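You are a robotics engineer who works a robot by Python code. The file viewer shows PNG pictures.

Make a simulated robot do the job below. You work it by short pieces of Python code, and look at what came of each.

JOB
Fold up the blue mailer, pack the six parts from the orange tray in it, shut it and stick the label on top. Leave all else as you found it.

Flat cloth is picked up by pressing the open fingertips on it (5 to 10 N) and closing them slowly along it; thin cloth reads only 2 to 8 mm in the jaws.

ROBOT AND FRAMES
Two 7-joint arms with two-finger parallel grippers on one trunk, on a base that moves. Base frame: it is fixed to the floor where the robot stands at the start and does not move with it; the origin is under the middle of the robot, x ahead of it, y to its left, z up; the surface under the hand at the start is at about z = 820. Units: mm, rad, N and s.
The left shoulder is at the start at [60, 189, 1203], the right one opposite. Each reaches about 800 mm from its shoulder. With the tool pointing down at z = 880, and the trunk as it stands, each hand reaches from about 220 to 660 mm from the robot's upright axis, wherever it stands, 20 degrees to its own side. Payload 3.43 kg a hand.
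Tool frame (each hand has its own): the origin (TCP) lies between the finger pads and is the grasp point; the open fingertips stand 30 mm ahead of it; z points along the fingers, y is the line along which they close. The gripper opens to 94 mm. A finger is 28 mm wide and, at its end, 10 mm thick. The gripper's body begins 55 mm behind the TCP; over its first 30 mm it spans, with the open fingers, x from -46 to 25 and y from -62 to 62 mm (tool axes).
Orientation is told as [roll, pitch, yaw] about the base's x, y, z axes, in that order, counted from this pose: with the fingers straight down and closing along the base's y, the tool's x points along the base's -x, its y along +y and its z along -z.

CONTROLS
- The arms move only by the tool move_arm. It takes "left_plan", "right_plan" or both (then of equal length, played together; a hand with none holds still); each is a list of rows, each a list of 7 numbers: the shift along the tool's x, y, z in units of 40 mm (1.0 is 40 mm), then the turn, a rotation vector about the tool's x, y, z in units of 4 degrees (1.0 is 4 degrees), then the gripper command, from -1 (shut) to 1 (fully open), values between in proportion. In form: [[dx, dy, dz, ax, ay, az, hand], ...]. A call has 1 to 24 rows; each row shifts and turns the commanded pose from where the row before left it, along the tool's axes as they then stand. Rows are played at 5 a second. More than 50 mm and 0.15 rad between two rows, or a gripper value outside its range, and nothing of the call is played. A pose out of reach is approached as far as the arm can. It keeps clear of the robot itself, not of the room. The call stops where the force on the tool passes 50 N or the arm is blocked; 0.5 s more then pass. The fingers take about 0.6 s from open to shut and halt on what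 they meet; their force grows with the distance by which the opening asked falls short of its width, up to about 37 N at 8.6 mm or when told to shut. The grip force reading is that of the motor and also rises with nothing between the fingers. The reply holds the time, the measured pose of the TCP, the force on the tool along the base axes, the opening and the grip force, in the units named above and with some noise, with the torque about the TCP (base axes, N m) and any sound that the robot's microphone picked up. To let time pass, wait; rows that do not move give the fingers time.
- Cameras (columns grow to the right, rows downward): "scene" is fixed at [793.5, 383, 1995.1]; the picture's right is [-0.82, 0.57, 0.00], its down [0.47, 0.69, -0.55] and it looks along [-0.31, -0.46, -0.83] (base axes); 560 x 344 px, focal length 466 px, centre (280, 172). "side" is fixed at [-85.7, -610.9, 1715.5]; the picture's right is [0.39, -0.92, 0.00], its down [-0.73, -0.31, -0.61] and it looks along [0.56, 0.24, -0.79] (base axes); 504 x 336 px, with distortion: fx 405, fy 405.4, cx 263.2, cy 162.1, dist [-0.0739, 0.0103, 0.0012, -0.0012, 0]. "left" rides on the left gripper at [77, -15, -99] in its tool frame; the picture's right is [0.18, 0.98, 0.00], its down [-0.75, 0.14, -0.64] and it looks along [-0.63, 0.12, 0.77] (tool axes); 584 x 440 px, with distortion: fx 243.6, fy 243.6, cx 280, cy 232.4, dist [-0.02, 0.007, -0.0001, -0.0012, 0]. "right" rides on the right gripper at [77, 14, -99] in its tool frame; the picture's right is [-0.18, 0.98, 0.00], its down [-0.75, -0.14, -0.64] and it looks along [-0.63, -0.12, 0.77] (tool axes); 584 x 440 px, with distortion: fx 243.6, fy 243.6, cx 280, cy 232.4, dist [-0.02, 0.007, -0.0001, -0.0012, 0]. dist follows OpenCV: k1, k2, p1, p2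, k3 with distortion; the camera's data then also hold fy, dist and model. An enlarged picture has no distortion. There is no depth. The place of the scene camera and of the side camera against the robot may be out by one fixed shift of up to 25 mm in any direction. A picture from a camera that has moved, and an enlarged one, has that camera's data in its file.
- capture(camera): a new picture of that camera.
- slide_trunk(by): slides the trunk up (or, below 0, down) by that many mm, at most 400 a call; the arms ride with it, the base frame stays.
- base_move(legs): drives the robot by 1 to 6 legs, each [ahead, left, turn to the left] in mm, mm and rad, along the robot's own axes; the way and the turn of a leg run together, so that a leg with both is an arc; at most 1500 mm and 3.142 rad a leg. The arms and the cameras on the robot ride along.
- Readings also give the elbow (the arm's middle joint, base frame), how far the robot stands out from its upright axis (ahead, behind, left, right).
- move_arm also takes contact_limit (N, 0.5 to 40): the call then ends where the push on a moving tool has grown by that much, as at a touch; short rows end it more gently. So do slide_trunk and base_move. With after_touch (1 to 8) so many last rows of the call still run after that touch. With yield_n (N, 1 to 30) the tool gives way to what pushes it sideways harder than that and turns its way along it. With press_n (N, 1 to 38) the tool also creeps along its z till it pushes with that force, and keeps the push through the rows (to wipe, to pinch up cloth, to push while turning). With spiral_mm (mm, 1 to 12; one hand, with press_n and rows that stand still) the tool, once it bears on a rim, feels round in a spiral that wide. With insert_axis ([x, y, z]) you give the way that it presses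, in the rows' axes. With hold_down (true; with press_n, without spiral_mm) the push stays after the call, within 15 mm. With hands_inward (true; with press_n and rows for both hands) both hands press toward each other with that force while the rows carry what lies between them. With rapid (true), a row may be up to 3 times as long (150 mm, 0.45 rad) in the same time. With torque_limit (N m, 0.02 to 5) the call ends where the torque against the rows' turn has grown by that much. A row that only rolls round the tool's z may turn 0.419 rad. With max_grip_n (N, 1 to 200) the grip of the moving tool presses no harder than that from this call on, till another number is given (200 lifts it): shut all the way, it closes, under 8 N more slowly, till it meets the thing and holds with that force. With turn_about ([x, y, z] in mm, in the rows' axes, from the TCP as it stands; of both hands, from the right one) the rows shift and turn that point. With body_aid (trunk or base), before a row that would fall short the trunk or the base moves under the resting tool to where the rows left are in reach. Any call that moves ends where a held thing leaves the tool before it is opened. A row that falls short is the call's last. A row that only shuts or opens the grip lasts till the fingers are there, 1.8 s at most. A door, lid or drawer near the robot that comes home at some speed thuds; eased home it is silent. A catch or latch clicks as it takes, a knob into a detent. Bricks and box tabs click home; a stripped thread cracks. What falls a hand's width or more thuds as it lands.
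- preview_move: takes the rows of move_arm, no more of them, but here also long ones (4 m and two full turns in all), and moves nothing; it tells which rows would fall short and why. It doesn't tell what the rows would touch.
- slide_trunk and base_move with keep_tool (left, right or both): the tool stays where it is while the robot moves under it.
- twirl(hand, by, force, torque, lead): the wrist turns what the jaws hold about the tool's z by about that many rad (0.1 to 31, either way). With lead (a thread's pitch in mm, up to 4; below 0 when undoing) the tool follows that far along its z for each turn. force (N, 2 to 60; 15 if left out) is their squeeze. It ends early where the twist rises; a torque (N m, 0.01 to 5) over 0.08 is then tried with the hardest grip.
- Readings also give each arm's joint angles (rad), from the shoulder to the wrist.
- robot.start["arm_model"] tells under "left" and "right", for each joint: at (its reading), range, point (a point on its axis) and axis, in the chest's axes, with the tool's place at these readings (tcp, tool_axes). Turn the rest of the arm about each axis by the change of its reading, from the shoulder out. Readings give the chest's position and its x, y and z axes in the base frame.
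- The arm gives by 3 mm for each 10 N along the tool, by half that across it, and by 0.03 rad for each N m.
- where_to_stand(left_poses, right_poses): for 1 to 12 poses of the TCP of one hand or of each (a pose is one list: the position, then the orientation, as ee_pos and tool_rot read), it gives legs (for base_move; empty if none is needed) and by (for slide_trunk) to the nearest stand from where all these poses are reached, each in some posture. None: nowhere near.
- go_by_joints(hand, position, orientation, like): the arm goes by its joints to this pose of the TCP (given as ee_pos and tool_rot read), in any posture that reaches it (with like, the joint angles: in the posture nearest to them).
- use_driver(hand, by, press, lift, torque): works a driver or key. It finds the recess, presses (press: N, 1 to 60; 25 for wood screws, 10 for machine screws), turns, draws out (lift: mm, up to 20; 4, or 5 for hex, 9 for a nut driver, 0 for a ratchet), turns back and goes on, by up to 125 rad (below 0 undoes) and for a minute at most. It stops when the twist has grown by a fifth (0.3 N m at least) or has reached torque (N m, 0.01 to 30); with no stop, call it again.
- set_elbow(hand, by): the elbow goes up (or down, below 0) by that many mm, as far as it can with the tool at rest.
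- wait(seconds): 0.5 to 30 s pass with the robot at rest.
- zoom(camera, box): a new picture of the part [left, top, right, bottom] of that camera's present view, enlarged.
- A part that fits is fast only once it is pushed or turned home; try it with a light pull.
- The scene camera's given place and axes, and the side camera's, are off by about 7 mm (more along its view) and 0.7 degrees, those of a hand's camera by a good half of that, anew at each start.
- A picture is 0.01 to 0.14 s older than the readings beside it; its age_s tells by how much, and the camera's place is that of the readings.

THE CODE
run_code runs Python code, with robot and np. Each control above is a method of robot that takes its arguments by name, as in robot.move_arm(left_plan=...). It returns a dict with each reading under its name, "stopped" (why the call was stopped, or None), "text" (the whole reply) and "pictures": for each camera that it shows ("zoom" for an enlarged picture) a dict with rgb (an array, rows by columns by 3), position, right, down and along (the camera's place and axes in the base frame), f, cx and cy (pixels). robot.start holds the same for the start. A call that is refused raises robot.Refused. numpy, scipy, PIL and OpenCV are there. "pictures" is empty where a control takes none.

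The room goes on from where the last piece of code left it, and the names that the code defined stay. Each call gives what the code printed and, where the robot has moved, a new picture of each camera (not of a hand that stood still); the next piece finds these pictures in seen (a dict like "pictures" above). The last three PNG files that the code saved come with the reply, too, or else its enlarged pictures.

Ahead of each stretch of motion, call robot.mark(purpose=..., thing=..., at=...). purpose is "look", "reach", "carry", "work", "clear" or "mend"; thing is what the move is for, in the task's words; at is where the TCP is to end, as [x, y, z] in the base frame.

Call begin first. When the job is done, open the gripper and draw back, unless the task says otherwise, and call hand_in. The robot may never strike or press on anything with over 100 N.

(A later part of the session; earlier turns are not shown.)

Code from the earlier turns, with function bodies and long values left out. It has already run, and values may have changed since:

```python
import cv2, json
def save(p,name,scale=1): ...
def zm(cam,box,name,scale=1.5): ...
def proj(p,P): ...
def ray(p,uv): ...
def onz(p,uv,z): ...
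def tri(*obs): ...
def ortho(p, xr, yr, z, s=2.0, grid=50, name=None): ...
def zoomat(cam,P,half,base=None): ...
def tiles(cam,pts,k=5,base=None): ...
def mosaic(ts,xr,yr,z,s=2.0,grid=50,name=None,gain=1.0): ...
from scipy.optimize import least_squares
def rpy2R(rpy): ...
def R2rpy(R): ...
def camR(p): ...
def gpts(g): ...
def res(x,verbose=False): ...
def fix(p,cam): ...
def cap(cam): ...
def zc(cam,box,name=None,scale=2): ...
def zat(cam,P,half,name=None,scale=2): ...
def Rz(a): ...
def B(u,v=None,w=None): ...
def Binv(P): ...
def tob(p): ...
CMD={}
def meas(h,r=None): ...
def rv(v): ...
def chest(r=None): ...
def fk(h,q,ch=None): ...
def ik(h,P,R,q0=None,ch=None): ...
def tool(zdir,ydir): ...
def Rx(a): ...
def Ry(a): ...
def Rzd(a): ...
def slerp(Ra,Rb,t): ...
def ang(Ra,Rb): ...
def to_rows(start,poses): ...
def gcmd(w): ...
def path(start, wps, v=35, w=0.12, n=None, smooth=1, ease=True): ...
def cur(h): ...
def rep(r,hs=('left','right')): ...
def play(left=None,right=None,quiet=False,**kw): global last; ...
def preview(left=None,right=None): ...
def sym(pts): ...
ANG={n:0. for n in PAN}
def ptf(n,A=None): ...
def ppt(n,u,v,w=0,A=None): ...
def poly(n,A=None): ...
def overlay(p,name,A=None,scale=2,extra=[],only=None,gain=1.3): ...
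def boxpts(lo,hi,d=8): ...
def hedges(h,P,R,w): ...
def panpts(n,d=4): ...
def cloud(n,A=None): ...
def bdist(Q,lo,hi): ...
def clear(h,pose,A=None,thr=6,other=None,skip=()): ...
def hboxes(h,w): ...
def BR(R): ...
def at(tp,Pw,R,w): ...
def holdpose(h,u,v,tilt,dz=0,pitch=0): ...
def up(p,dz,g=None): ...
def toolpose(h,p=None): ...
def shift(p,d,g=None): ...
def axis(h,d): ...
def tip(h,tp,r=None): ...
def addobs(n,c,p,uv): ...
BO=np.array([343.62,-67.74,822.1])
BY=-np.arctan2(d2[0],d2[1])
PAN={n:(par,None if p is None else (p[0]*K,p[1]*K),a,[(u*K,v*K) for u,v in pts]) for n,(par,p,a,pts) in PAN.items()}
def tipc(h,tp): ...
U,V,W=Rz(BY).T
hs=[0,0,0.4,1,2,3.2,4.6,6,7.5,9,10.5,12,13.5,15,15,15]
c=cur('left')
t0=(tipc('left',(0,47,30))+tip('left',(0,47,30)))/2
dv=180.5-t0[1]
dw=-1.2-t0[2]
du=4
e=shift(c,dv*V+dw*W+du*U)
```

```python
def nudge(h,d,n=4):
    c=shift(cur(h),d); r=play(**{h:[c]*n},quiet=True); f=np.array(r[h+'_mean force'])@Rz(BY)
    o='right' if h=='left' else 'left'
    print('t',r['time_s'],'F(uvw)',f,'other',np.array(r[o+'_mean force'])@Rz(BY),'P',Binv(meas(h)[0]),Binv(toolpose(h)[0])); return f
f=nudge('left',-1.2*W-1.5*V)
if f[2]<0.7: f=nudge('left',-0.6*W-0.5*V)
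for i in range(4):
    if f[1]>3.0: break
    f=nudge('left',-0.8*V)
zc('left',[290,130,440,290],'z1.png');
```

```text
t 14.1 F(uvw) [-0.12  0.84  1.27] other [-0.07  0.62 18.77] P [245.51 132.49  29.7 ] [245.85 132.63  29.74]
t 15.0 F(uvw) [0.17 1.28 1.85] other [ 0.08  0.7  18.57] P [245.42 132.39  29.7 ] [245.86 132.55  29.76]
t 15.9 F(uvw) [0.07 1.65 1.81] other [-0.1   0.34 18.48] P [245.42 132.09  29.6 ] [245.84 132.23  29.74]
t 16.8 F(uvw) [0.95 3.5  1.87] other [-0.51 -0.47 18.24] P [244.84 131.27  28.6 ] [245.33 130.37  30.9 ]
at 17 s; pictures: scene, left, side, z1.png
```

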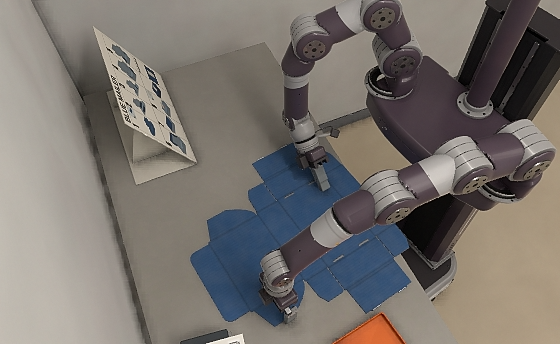

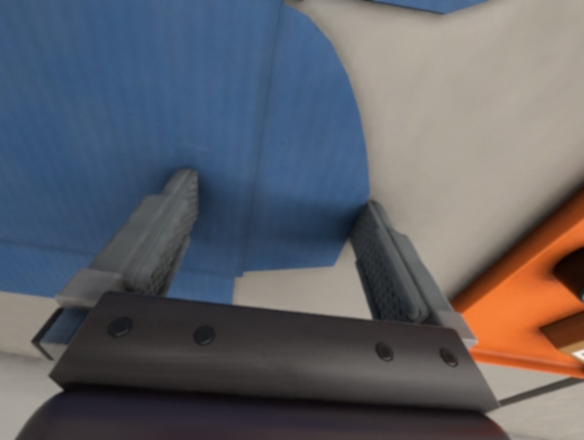

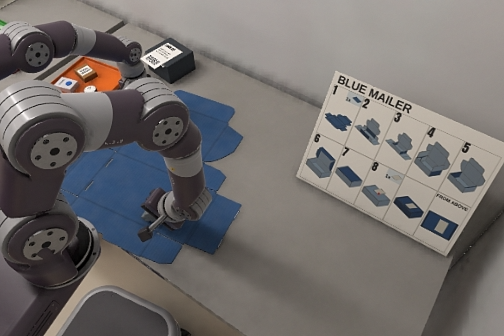

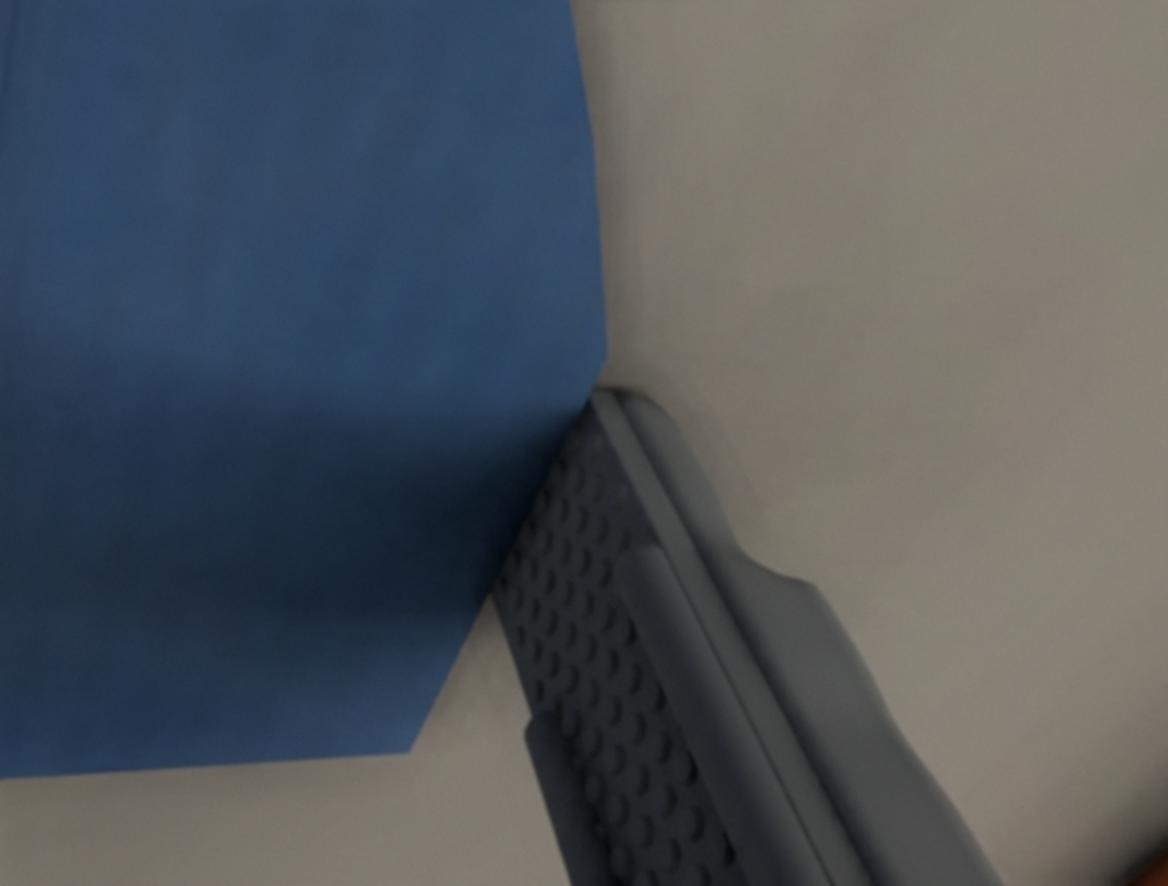

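```python
c=cur('left'); Rr=63.9
ph=np.radians([3,8,14,21,28,35,41,45,45,45]); dl=[0.7,1.2,1.6,2,2.5,3.2,4.2,5,5,5]
ps=[shift(c,(Rr-d)*np.sin(p)*W-(Rr-(Rr-d)*np.cos(p))*V) for p,d in zip(ph,dl)]
robot.mark(purpose='work',thing='blue mailer: raise the lid by its side flap',at=[float(a) for a in ps[-1][0]])
r=play(left=ps)
print('pad',tipc('left',(0,47,30)),tip('left',(0,47,30))); overlay(zc('left',[150,0,500,300]),'z1.png',A=dict(dustL=45)); overlay(zat('scene',B(230,100,0),70),'z2.png',A=dict(dustL=45)); overlay(zat('side',B(280,0,0),60),'z3.png',A=dict(dustL=45))
```

```text
t 18.9 stopped: None {'left_mean force': [0.16, 0.03, 0.18], 'right_mean force': [0.34, 0.68, 18.42], 'right_still pressing with': 18, "left joints allow a turn about the tool's z of": [3.142, -2.793]}
  left P [591.7  34.7 892.3] cmd-P [-0.72 -0.3  -0.  ] dR 0.1 F [0.0, -0.6, -0.3] T [0.0, -0.01, -0.01] w 93.9 0.1 q [-0.27  1.3   0.1   0.82  0.04  0.9   0.23]
pad [245.76 153.62  39.12] [245.43 154.24  38.62]
at 19 s; pictures: scene, left, side, z1.png, z2.png, z3.png
```

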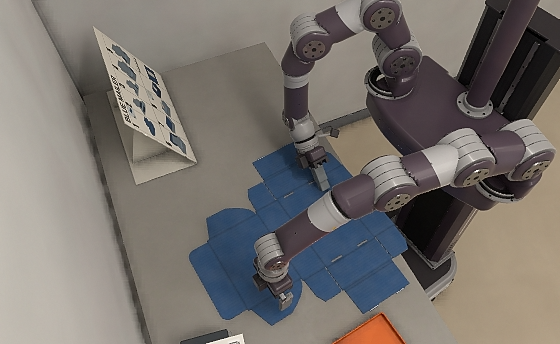

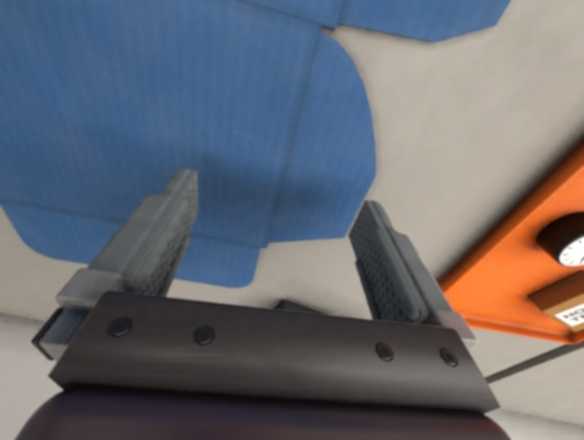

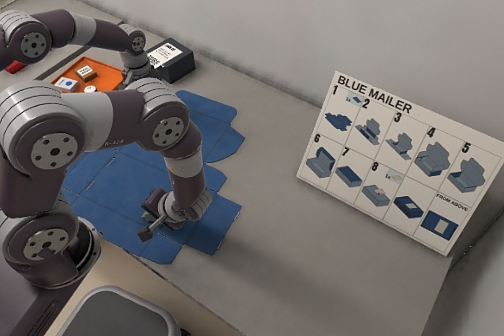

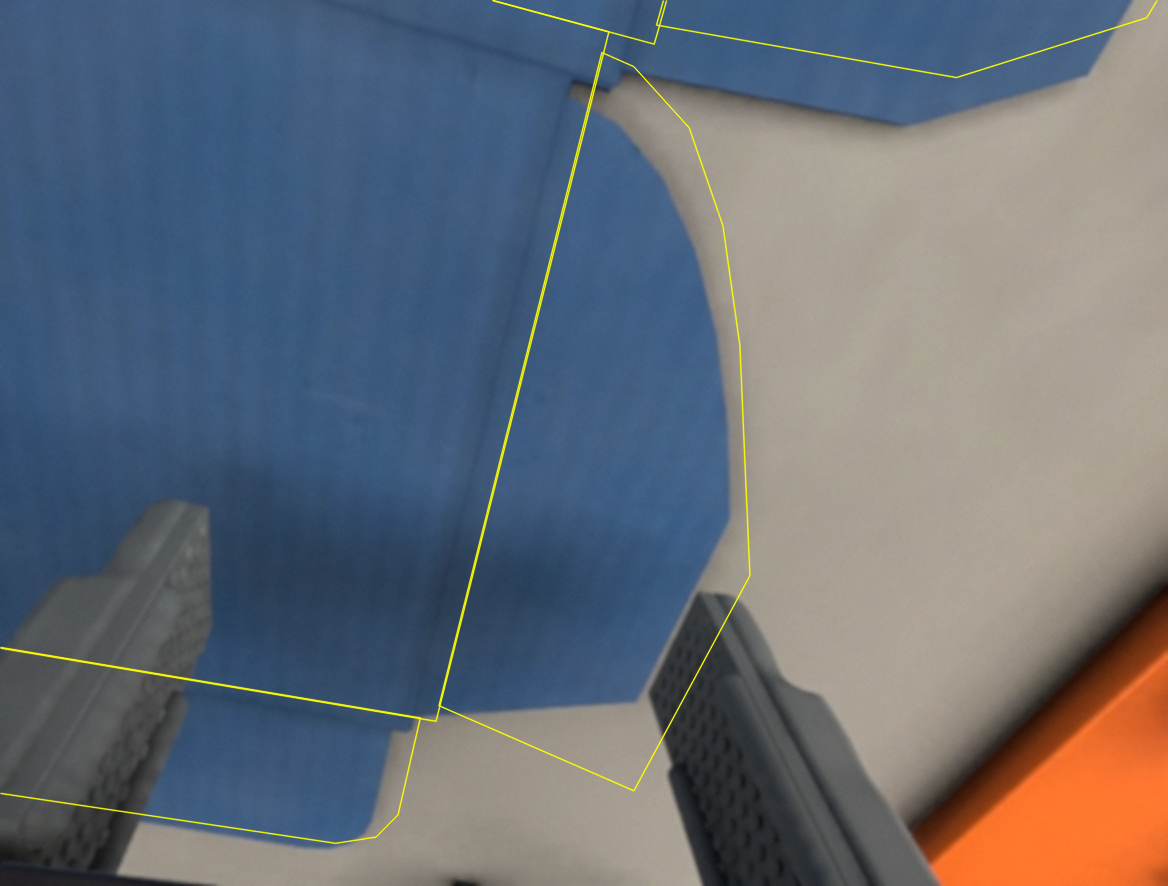

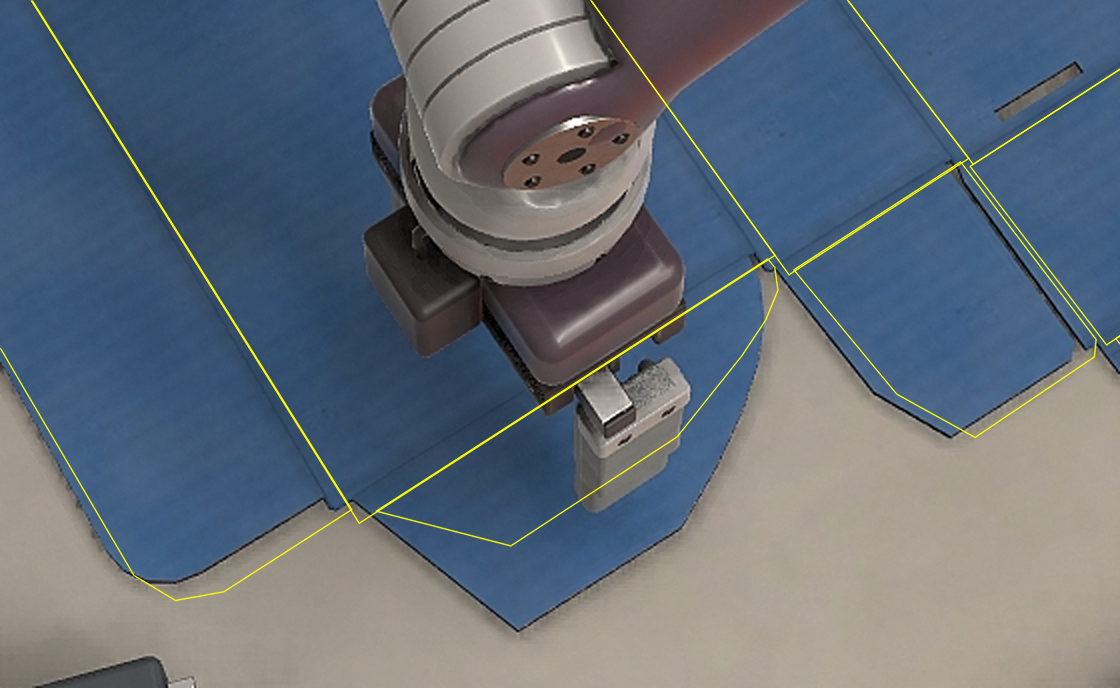

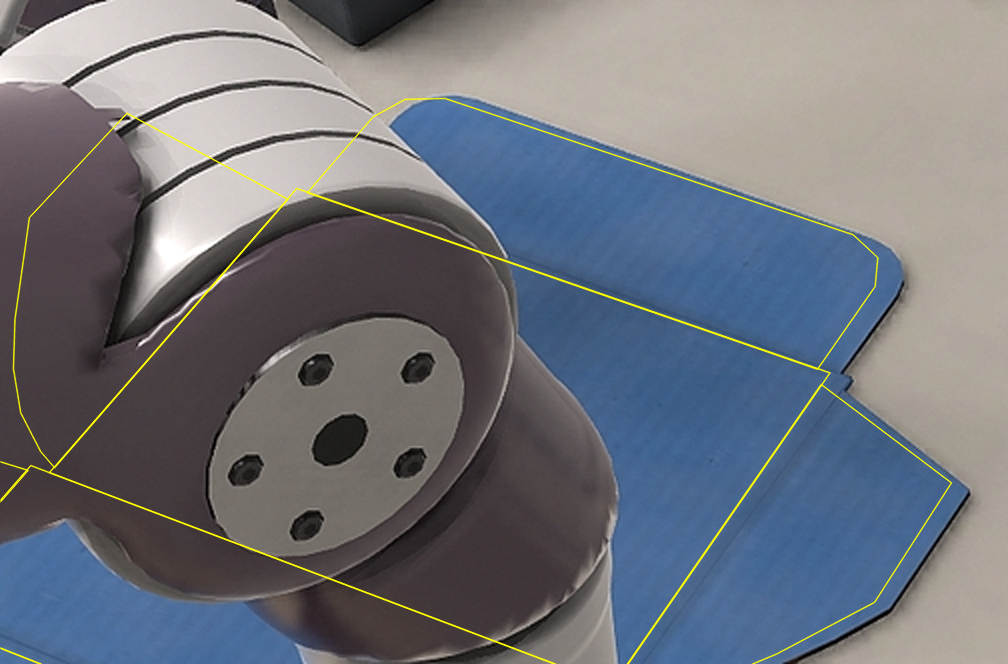

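```python
from scipy import ndimage as ndi
def bluemask(p):
    im=cv2.GaussianBlur(np.array(p['rgb']).astype(np.float32),(0,0),0.8)
    return ((im[...,2]-im[...,0])>0.16*(im[...,2]+im[...,0])+1)
def edgemap(p):
    m=bluemask(p); m=ndi.binary_opening(m,iterations=1)
    sd=np.where(m,ndi.distance_transform_edt(m)-0.5,ndi.distance_transform_edt(~m)-0.5)
    g=cv2.GaussianBlur(np.array(p['rgb'])[...,2].astype(np.uint8),(0,0),0.8); e=(cv2.Canny(g,18,40)>0)&ndi.binary_erosion(m,iterations=3)
    return np.minimum(sd,ndi.distance_transform_edt(~e)) if e.any() else sd
def freeedges(n,d=5):
    Q=np.array(PAN[n][3]); out=[]
    hinges=[(p,a) for k,(par,p,a,_) in PAN.items() if p is not None and(k==n or par==n)]
    for a,b in zip(Q,np.roll(Q,-1,0)):
        if any(all(abs((q[0]-p[0])*ax[1]-(q[1]-p[1])*ax[0])<1.0 for q in(a,b)) for p,ax in hinges): continue
        k=max(1,int(np.linalg.norm(b-a)/d)); out+=list(a+(b-a)*((np.arange(k)+.5)/k)[:,None])
    return np.c_[np.array(out).reshape(-1,2),np.full(len(out),-0.3)]
FE={n:freeedges(n) for n in PAN}
def fitedges(pics,free=(),pose=True,panels=None,scales=(8,3,1.2),apply=True):
    global BO,BY
    DT=[edgemap(p) for p in pics]; BO0,BY0,A0=BO.copy(),BY,dict(ANG); panels=[n for n in (panels or PAN) if len(FE[n])]
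    def setp(z):
        global BO,BY
        A=dict(A0)
        if pose: BO=BO0+[z[0],z[1],0]; BY=BY0+np.radians(z[2])
        for i,n in enumerate(free): A[n]=A0[n]+z[3+i]
        return A
    def f(z,s):
        A=setp(z); Q=np.concatenate([B(FE[n]@ptf(n,A)[0].T+ptf(n,A)[1]) for n in panels]); r=[]
        for p,D in zip(pics,DT):
            uv=proj(p,Q)-0.5; mm=np.abs((Q-p['position'])@p['along'])/p['f']
            d=ndi.map_coordinates(D,[uv[:,1],uv[:,0]],order=1,cval=1e3)*mm; r.append(d/np.sqrt(d*d+s*s))
        return np.concatenate(r+[0.01*z])
    z=np.zeros(3+len(free))
    for s in scales: z=least_squares(f,z,args=(s,),diff_step=None,x_scale=1.0,method='trf',jac=lambda z,s:np.stack([(f(z+e*0.05,s)-f(z-e*0.05,s))/0.1 for e in np.eye(len(z))],1)).x
    r=f(z,scales[-1]); A=setp(z); print('fit',BO,round(np.degrees(BY),2),{n:round(A[n],1) for n in free},'inliers',int((abs(r)<0.7).sum()),'of',int((abs(r)<0.99999).sum()))
    if apply: ANG.update(A)
    else: BO,BY=BO0,BY0
    return A
def views(P=None,half=None):
    P=B(60,0,30) if P is None else P
    return [zat('scene',P,half or 150),zat('side',P,half or 140)]
pp=[zat('scene',B(250,0,0),90),zat('scene',B(0,130,0),80),zat('side',B(280,-60,0),70),zat('side',B(0,-200,0),70),zc('left',[100,0,500,300])]
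fitedges(pp); fitedges(pp,free=('dustL',),apply=False)
U,V,W=Rz(BY).T
overlay(pp[0],'z1.png'); overlay(pp[3],'z2.png'); overlay(pp[4],'z3.png')
```

```text
fit [345.84 -69.6  822.1 ] -2.58 {} inliers 650 of 1095
fit [345.84 -69.57 822.1 ] -2.61 {'dustL': np.float64(0.5)} inliers 657 of 1098
at 19 s; pictures: z1.png, z2.png, z3.png
```

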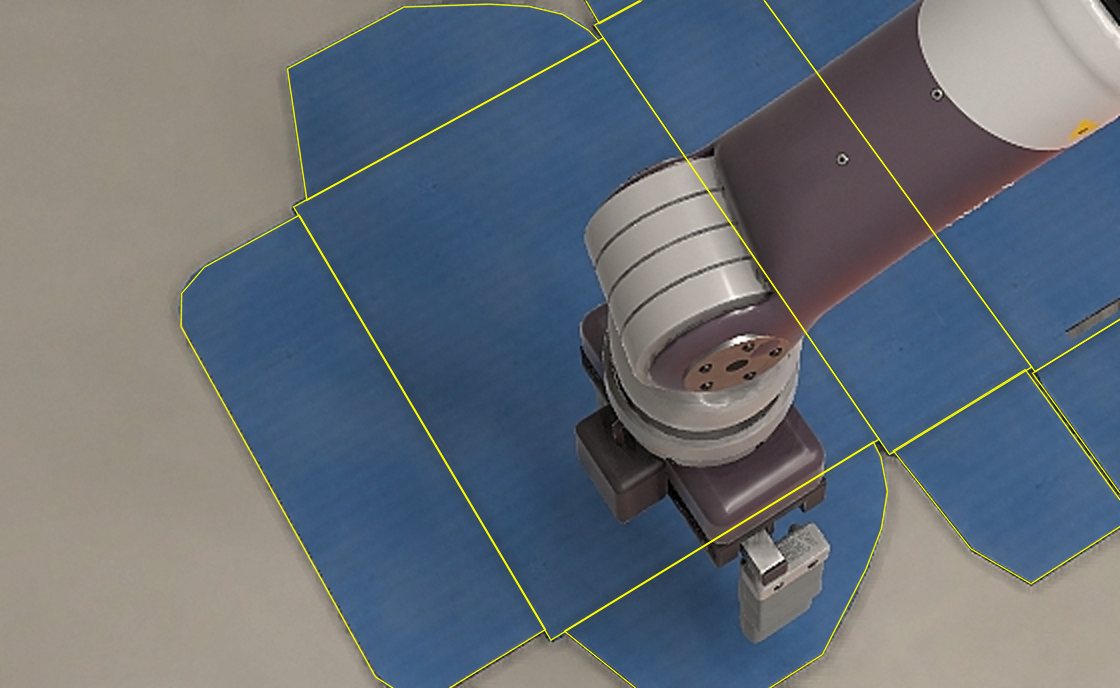

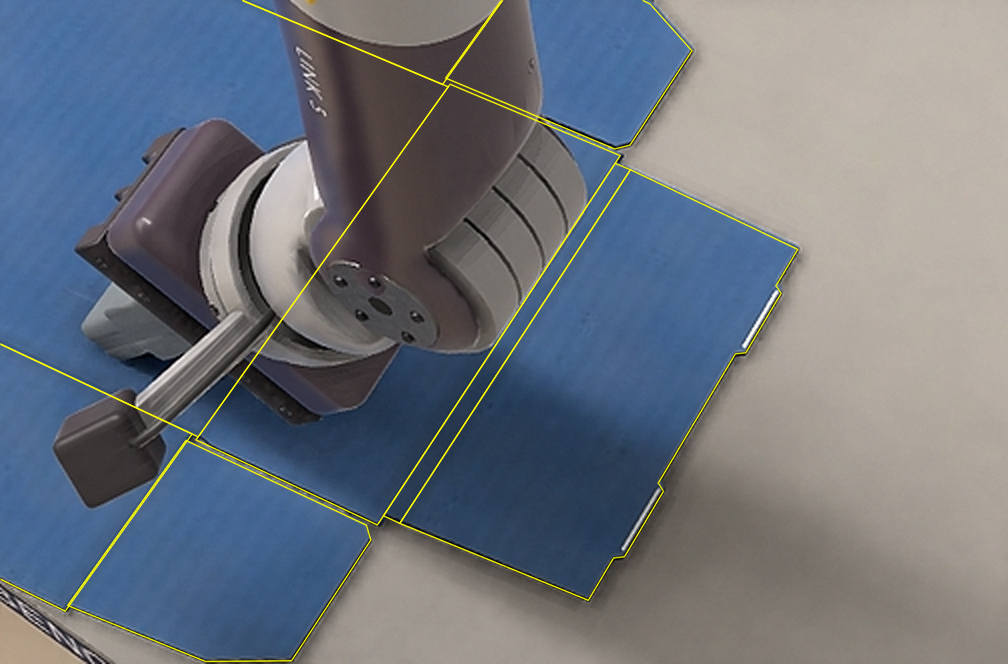

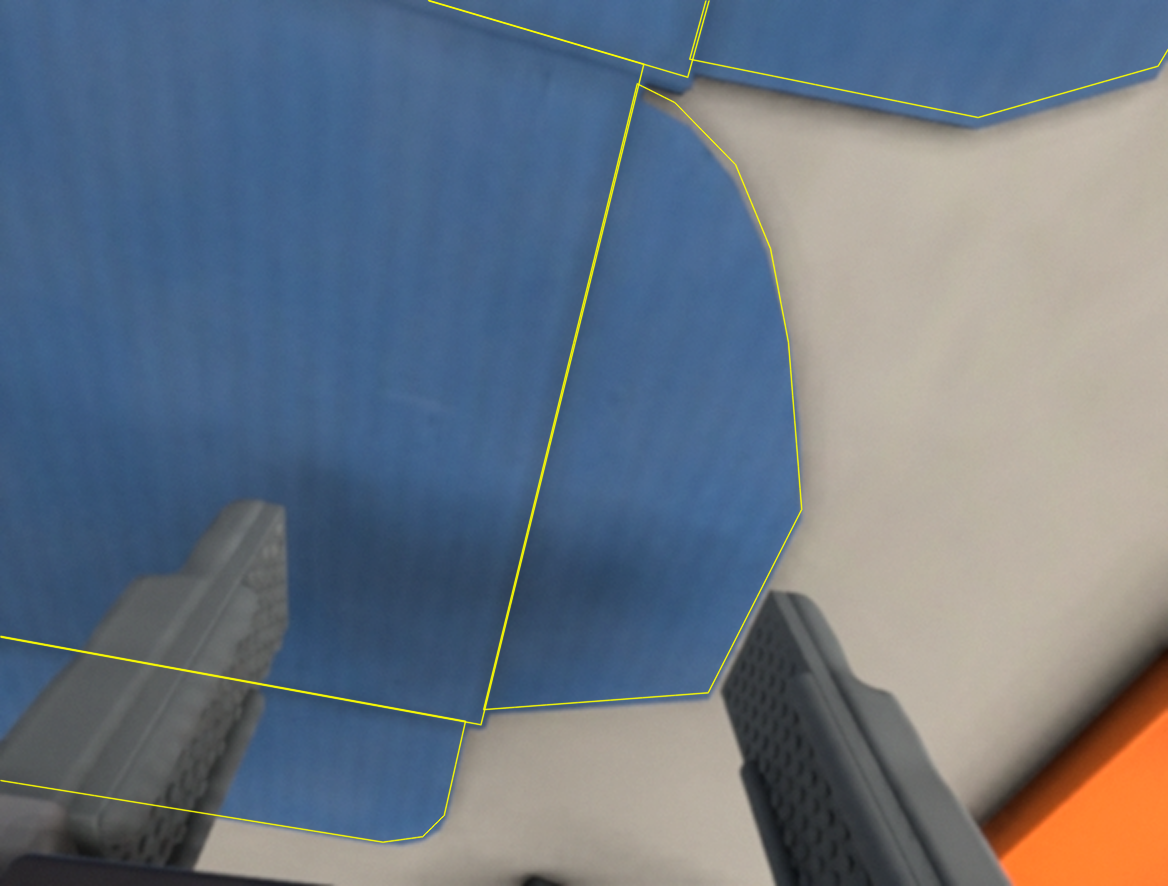

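```python
def sync(h):
    a=meas(h); b=toolpose(h); CMD[h]=((a[0]+b[0])/2,slerp(a[1],b[1],0.5))
sync('left'); sync('right')
ZT=-1.6
t=np.radians(1.8); RL0=BR(tool((0,-np.sin(t),-np.cos(t)),(0,1,0)))
lp=at((0,47,30),B(246,181,ZT+1.2),RL0,94)
hp=holdpose('right',208,-15,42,dz=2); hp=(hp[0],hp[1],-0.97)
print(ik('right',hp[0],hp[1]),clear('right',hp,{},6,other=at((0,47,30),B(246,140,55),RL0,94)))
robot.mark(purpose='mend',thing='blue mailer: hold the lid and get at its side flap again',at=[float(a) for a in hp[0]])
cr=cur('right'); cl=cur('left')
pr=path(cr,[up(cr,18),up(hp,20),hp],n=11); pl=path(cl,[up(lp,22),up(lp,6),lp],n=11)
r=play(pl,pr)
c=cur('right')
r=play(right=[shift(c,[0,0,-3]),shift(c,[0,0,-5]),shift(c,[0,0,-6])],press_n=25,insert_axis=axis('right',[0,0,-1]),hold_down=True)
print('pad',tipc('left',(0,47,30)),tip('left',(0,47,30)),'hold',tip('right',(0,-10,30)))
zc('left',[290,130,440,290],'z1.png');
```

```text
(array([ 0.11,  1.3 ,  0.25,  1.01,  0.98,  0.93, -0.83]), np.float64(0.008722431862216341)) {'f-/lid': 2.6, 'f-/table': 3.0, 'hands': 54.0}
t 21.6 stopped: None {"left joints allow a turn about the tool's z of": [3.142, -2.793], "right joints allow a turn about the tool's z of": [3.84, -2.269]}
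  left P [597.1  53.3 853. ] cmd-P [0.58 0.84 0.16] dR 0.1 F [0.0, 0.7, 0.5] T [-0.02, 0.01, -0.02] w 93.9 0.1 q [-0.24  1.44  0.08  0.71  0.04  0.91  0.16]
  right P [ 552.1 -104.4  850.8] cmd-P [ 0.28 -2.19  2.29] dR 0.7 F [-3.0, -0.5, 8.9] T [0.12, 0.06, 0.12] w 0.0 27.8 q [ 0.1   1.19  0.58  0.71  0.93  0.98 -0.74]
t 22.4 stopped: None {'right_still pressing with': 25, "right joints allow a turn about the tool's z of": [3.84, -2.269]}
  right P [ 552.7 -103.9  848.2] cmd-P [-0.32 -2.69 -1.11] dR 0.8 F [-7.5, 0.0, 27.8] T [0.34, 0.17, 0.18] w 0.0 27.9 q [ 0.11  1.22  0.57  0.69  0.93  0.99 -0.73]
pad [243.9  180.1   -0.18] [245.5  181.28  -0.8 ] hold [207.91 -12.13  -2.81]
at 22 s; pictures: scene, right, left, side, z1.png
```

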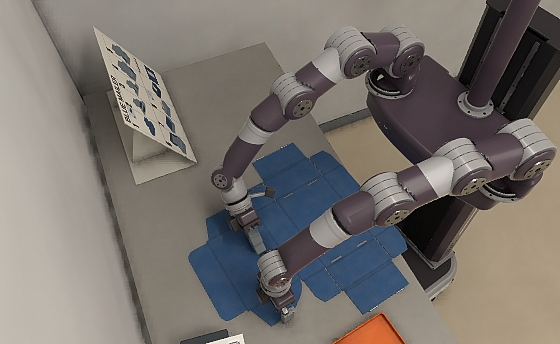

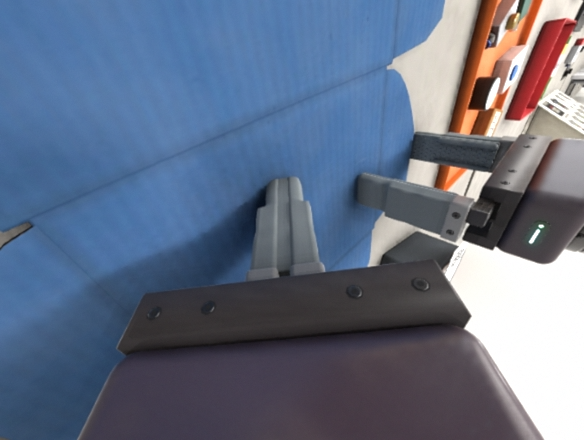

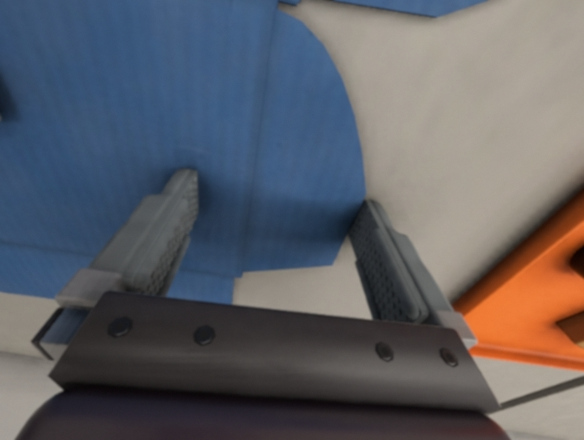

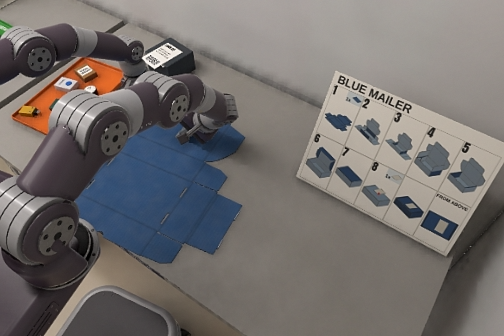

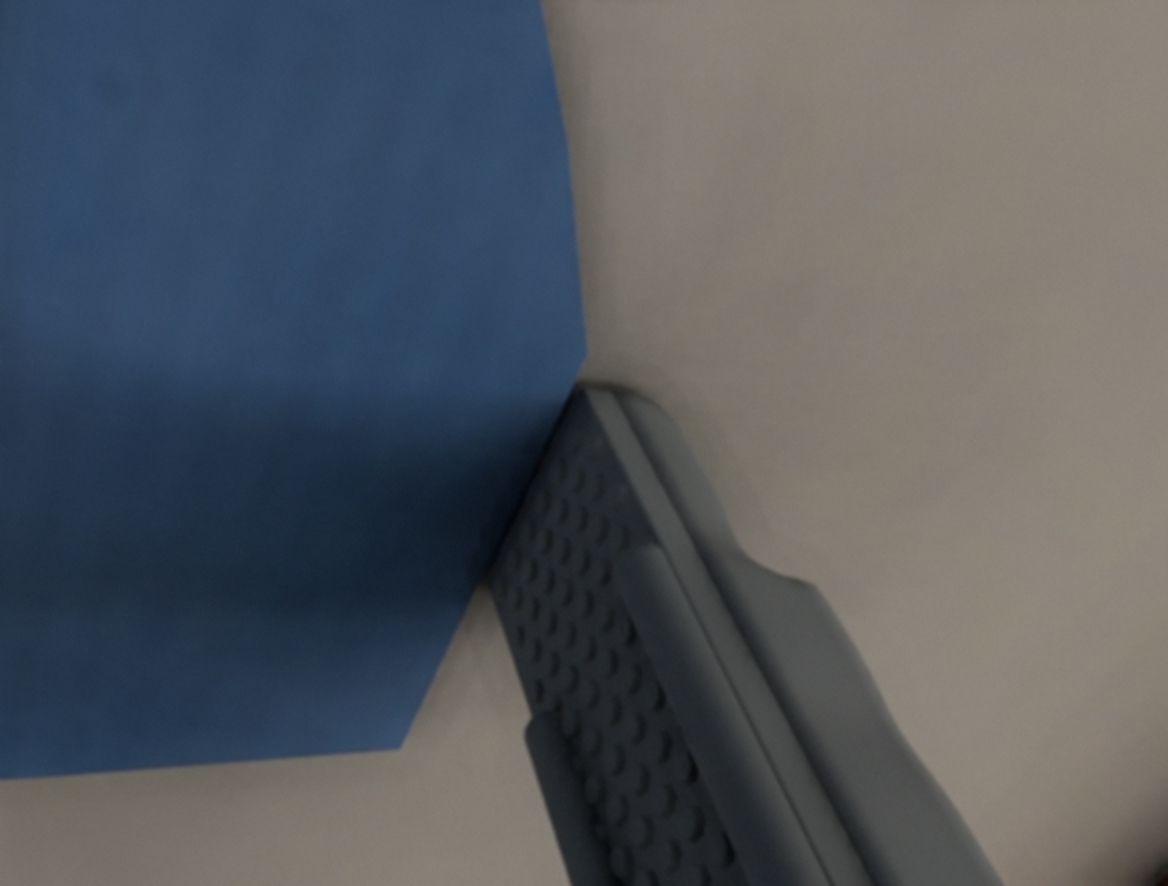

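```python
robot.mark(purpose='work',thing='blue mailer: raise the side flap of the lid',at=[float(a) for a in CMD['left'][0]-25*V+45*W])
f=nudge('left',-1.1*W-2.5*V)
if f[2]<0.5: f=nudge('left',-0.5*W-0.5*V)
for i in range(3):
    if f[1]>6.5: break
    f=nudge('left',-1.2*V)
zc('left',[290,130,440,290],'z1.png'); zat('right',B(245,178,10),40,'z2.png');
```

```text
t 23.3 F(uvw) [-0.85  3.87  0.72] other [-6.73 -2.17 25.19] P [244.81 132.97  29.6 ] [244.33 133.6   30.  ]
t 24.2 F(uvw) [-1.38  4.6   0.29] other [-6.69 -2.07 24.15] P [244.91 132.98  29.5 ] [244.4  133.55  29.91]
t 25.1 F(uvw) [-0.19  6.49  0.68] other [-6.79 -2.05 24.34] P [244.92 132.88  29.5 ] [244.35 133.39  29.95]
t 26.0 F(uvw) [-0.4   9.3  -0.12] other [-7.23 -3.13 23.73] P [245.03 132.58  30.1 ] [243.66 132.58  31.11]
at 26 s; pictures: scene, side, z1.png, z2.png
```

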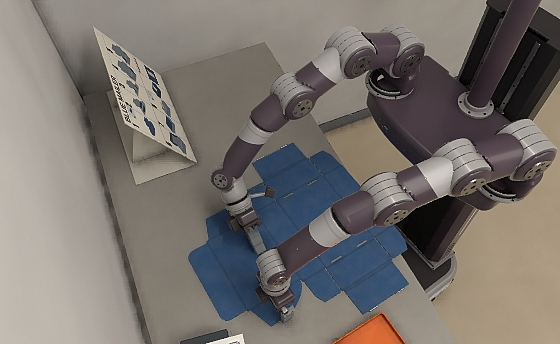

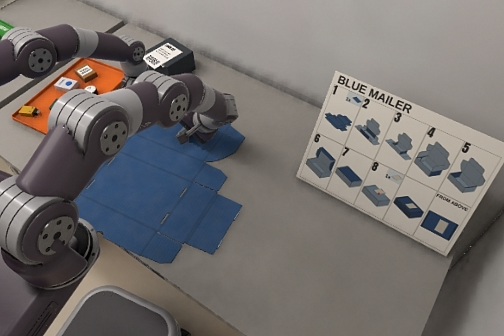

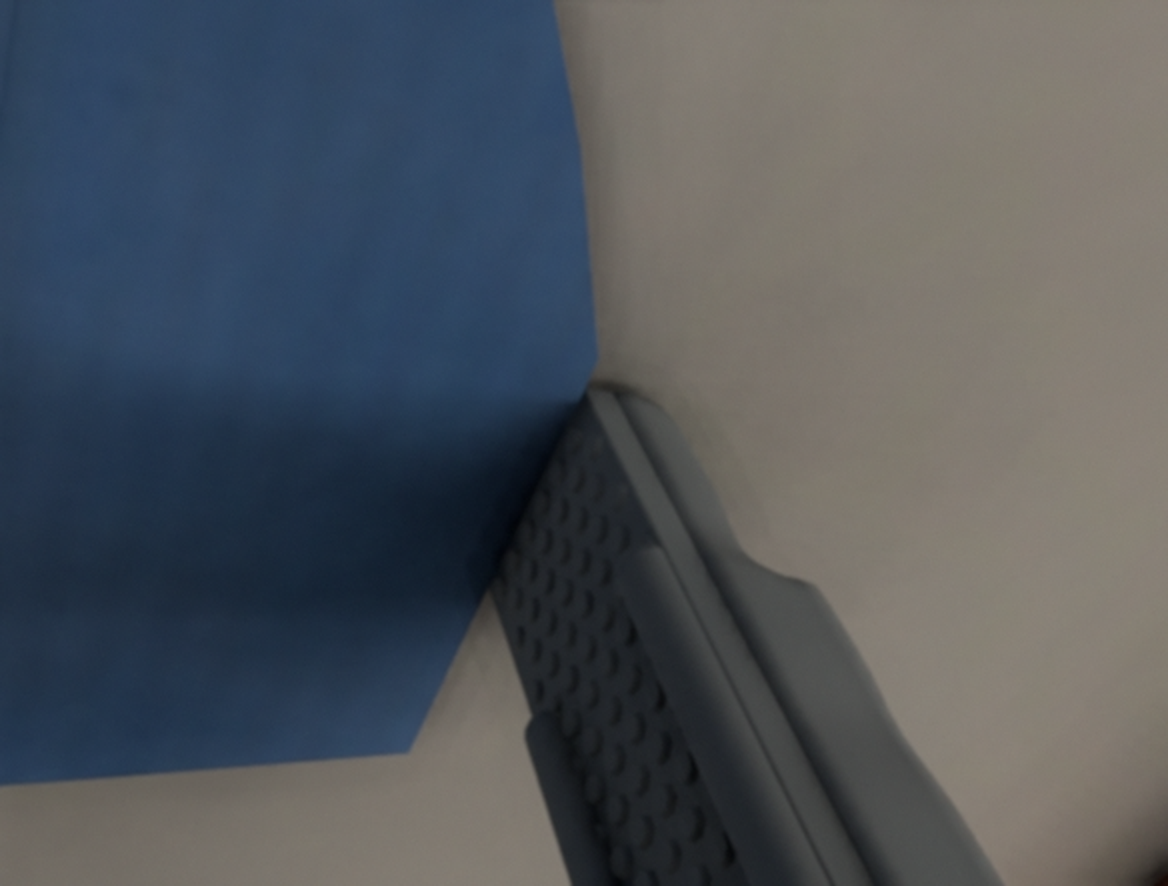

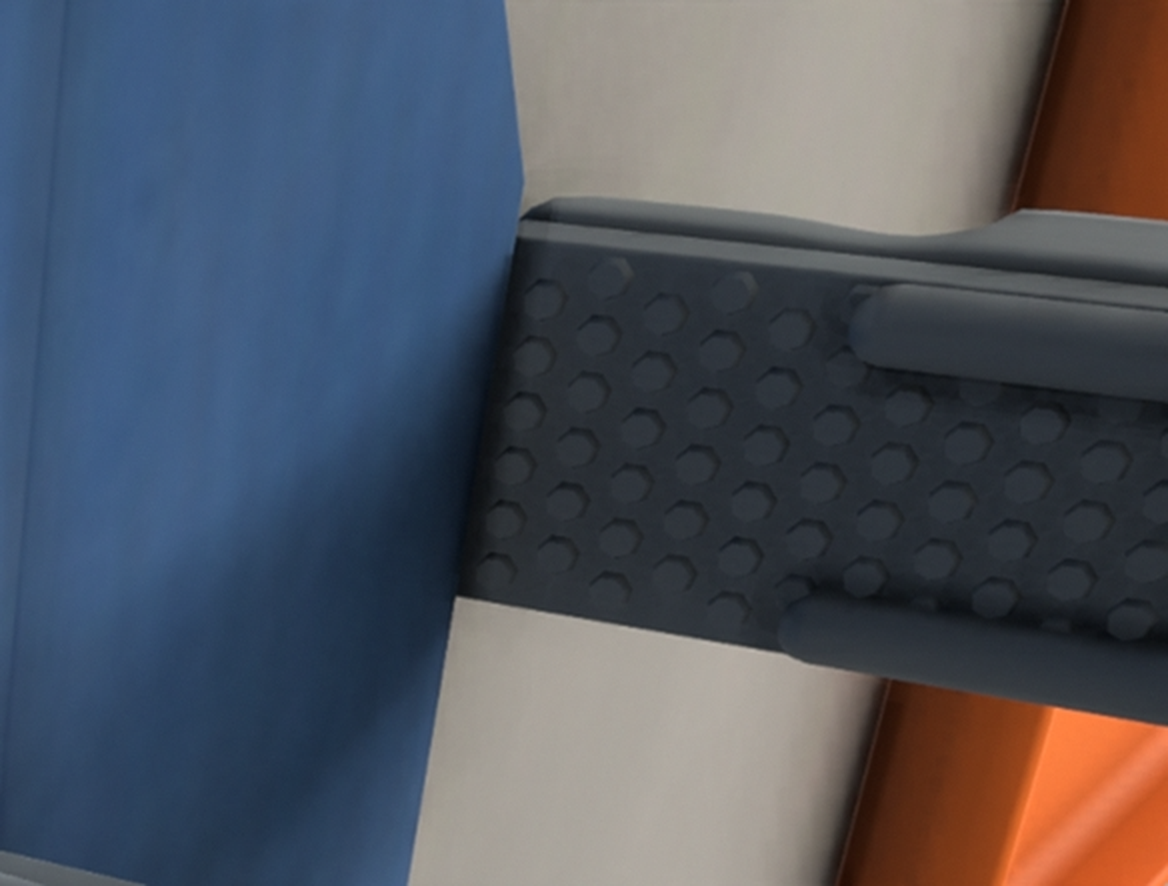

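```python
c0=cur('left'); Rr=63.6
def arcp(deg,d=0):
    p=np.radians(deg); return shift(c0,(Rr-d)*np.sin(p)*W-(Rr-(Rr-d)*np.cos(p))*V)
def fr(r,h='left',deg=None):
    f=np.array(r[h+'_mean force'])@Rz(BY); s='F(uvw) %s'%f
    if deg is not None: p=np.radians(deg); s+=' radial %.2f tangential %.2f'%(f[1]*np.cos(p)+f[2]*np.sin(p),-f[1]*np.sin(p)+f[2]*np.cos(p))
    print(s); return f
r=play(left=[arcp(d) for d in(2,5,9,12,12,12,12)],quiet=True); f=fr(r,deg=12)
zat('right',B(245,170,15),60,'z1.png')
if f[1]>3:
    r=play(left=[arcp(d,e) for d,e in((16,.1),(21,.2),(25,.3),(25,.3),(25,.3),(25,.3))],quiet=True); f=fr(r,deg=25)
    zat('right',B(245,170,15),60,'z2.png')
```

```text
F(uvw) [ 1.06  7.05 -0.43] radial 6.80 tangential -1.89
F(uvw) [0.07 0.02 0.37] radial 0.18 tangential 0.33
at 29 s; pictures: scene, left, side, z1.png, z2.png
```

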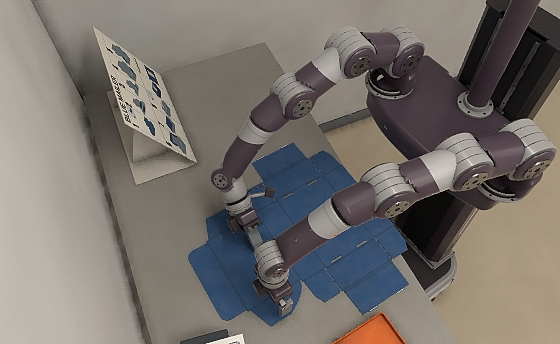

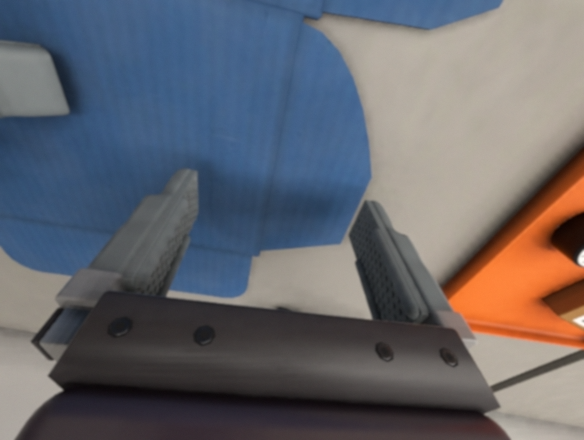

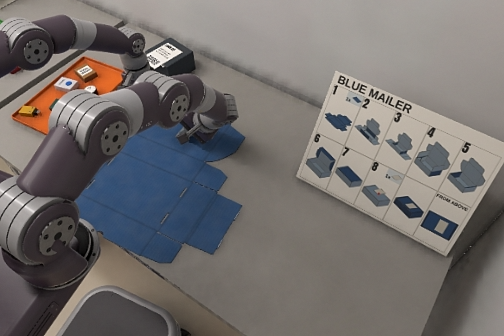

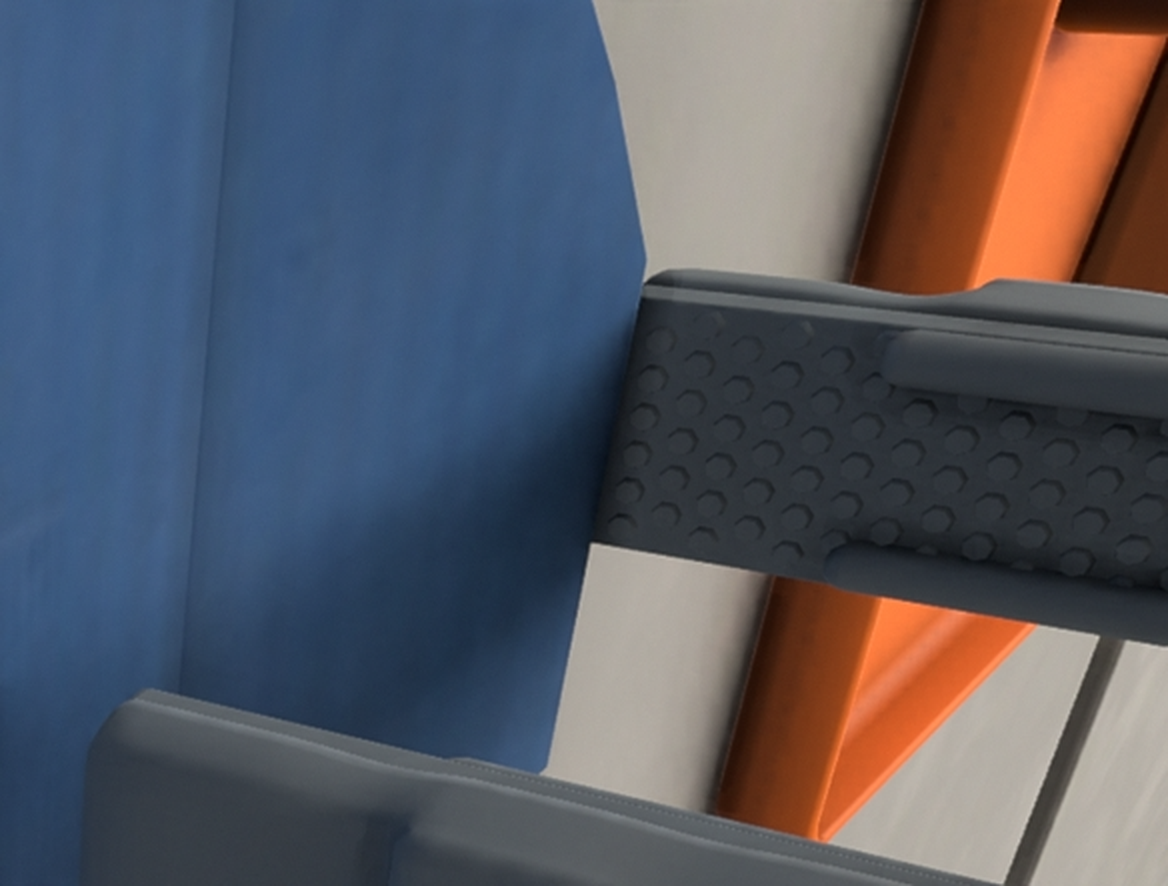

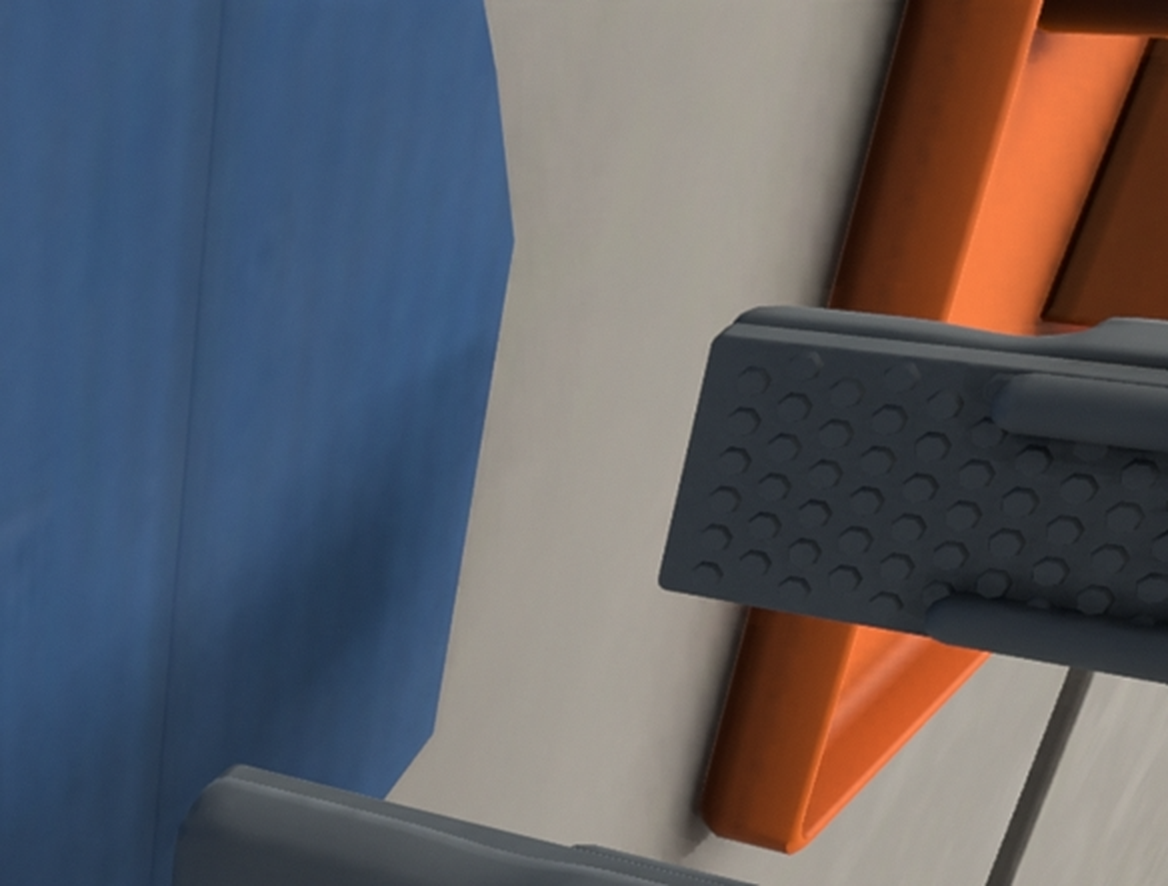

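```python
pp=[zat('scene',B(250,0,0),90),zat('scene',B(0,130,0),80),zat('side',B(280,-60,0),70),zat('side',B(0,-200,0),70),zc('left',[100,0,500,300]),zat('right',B(230,150,0),80)]
fitedges(pp,free=('dustL',))
U,V,W=Rz(BY).T
overlay(pp[0],'z1.png'); overlay(pp[5],'z2.png'); overlay(pp[4],'z3.png')
```

```text
fit [348.09 -69.19 822.1 ] -2.59 {'dustL': np.float64(1.4)} inliers 623 of 1555
at 29 s; pictures: z1.png, z2.png, z3.png
```

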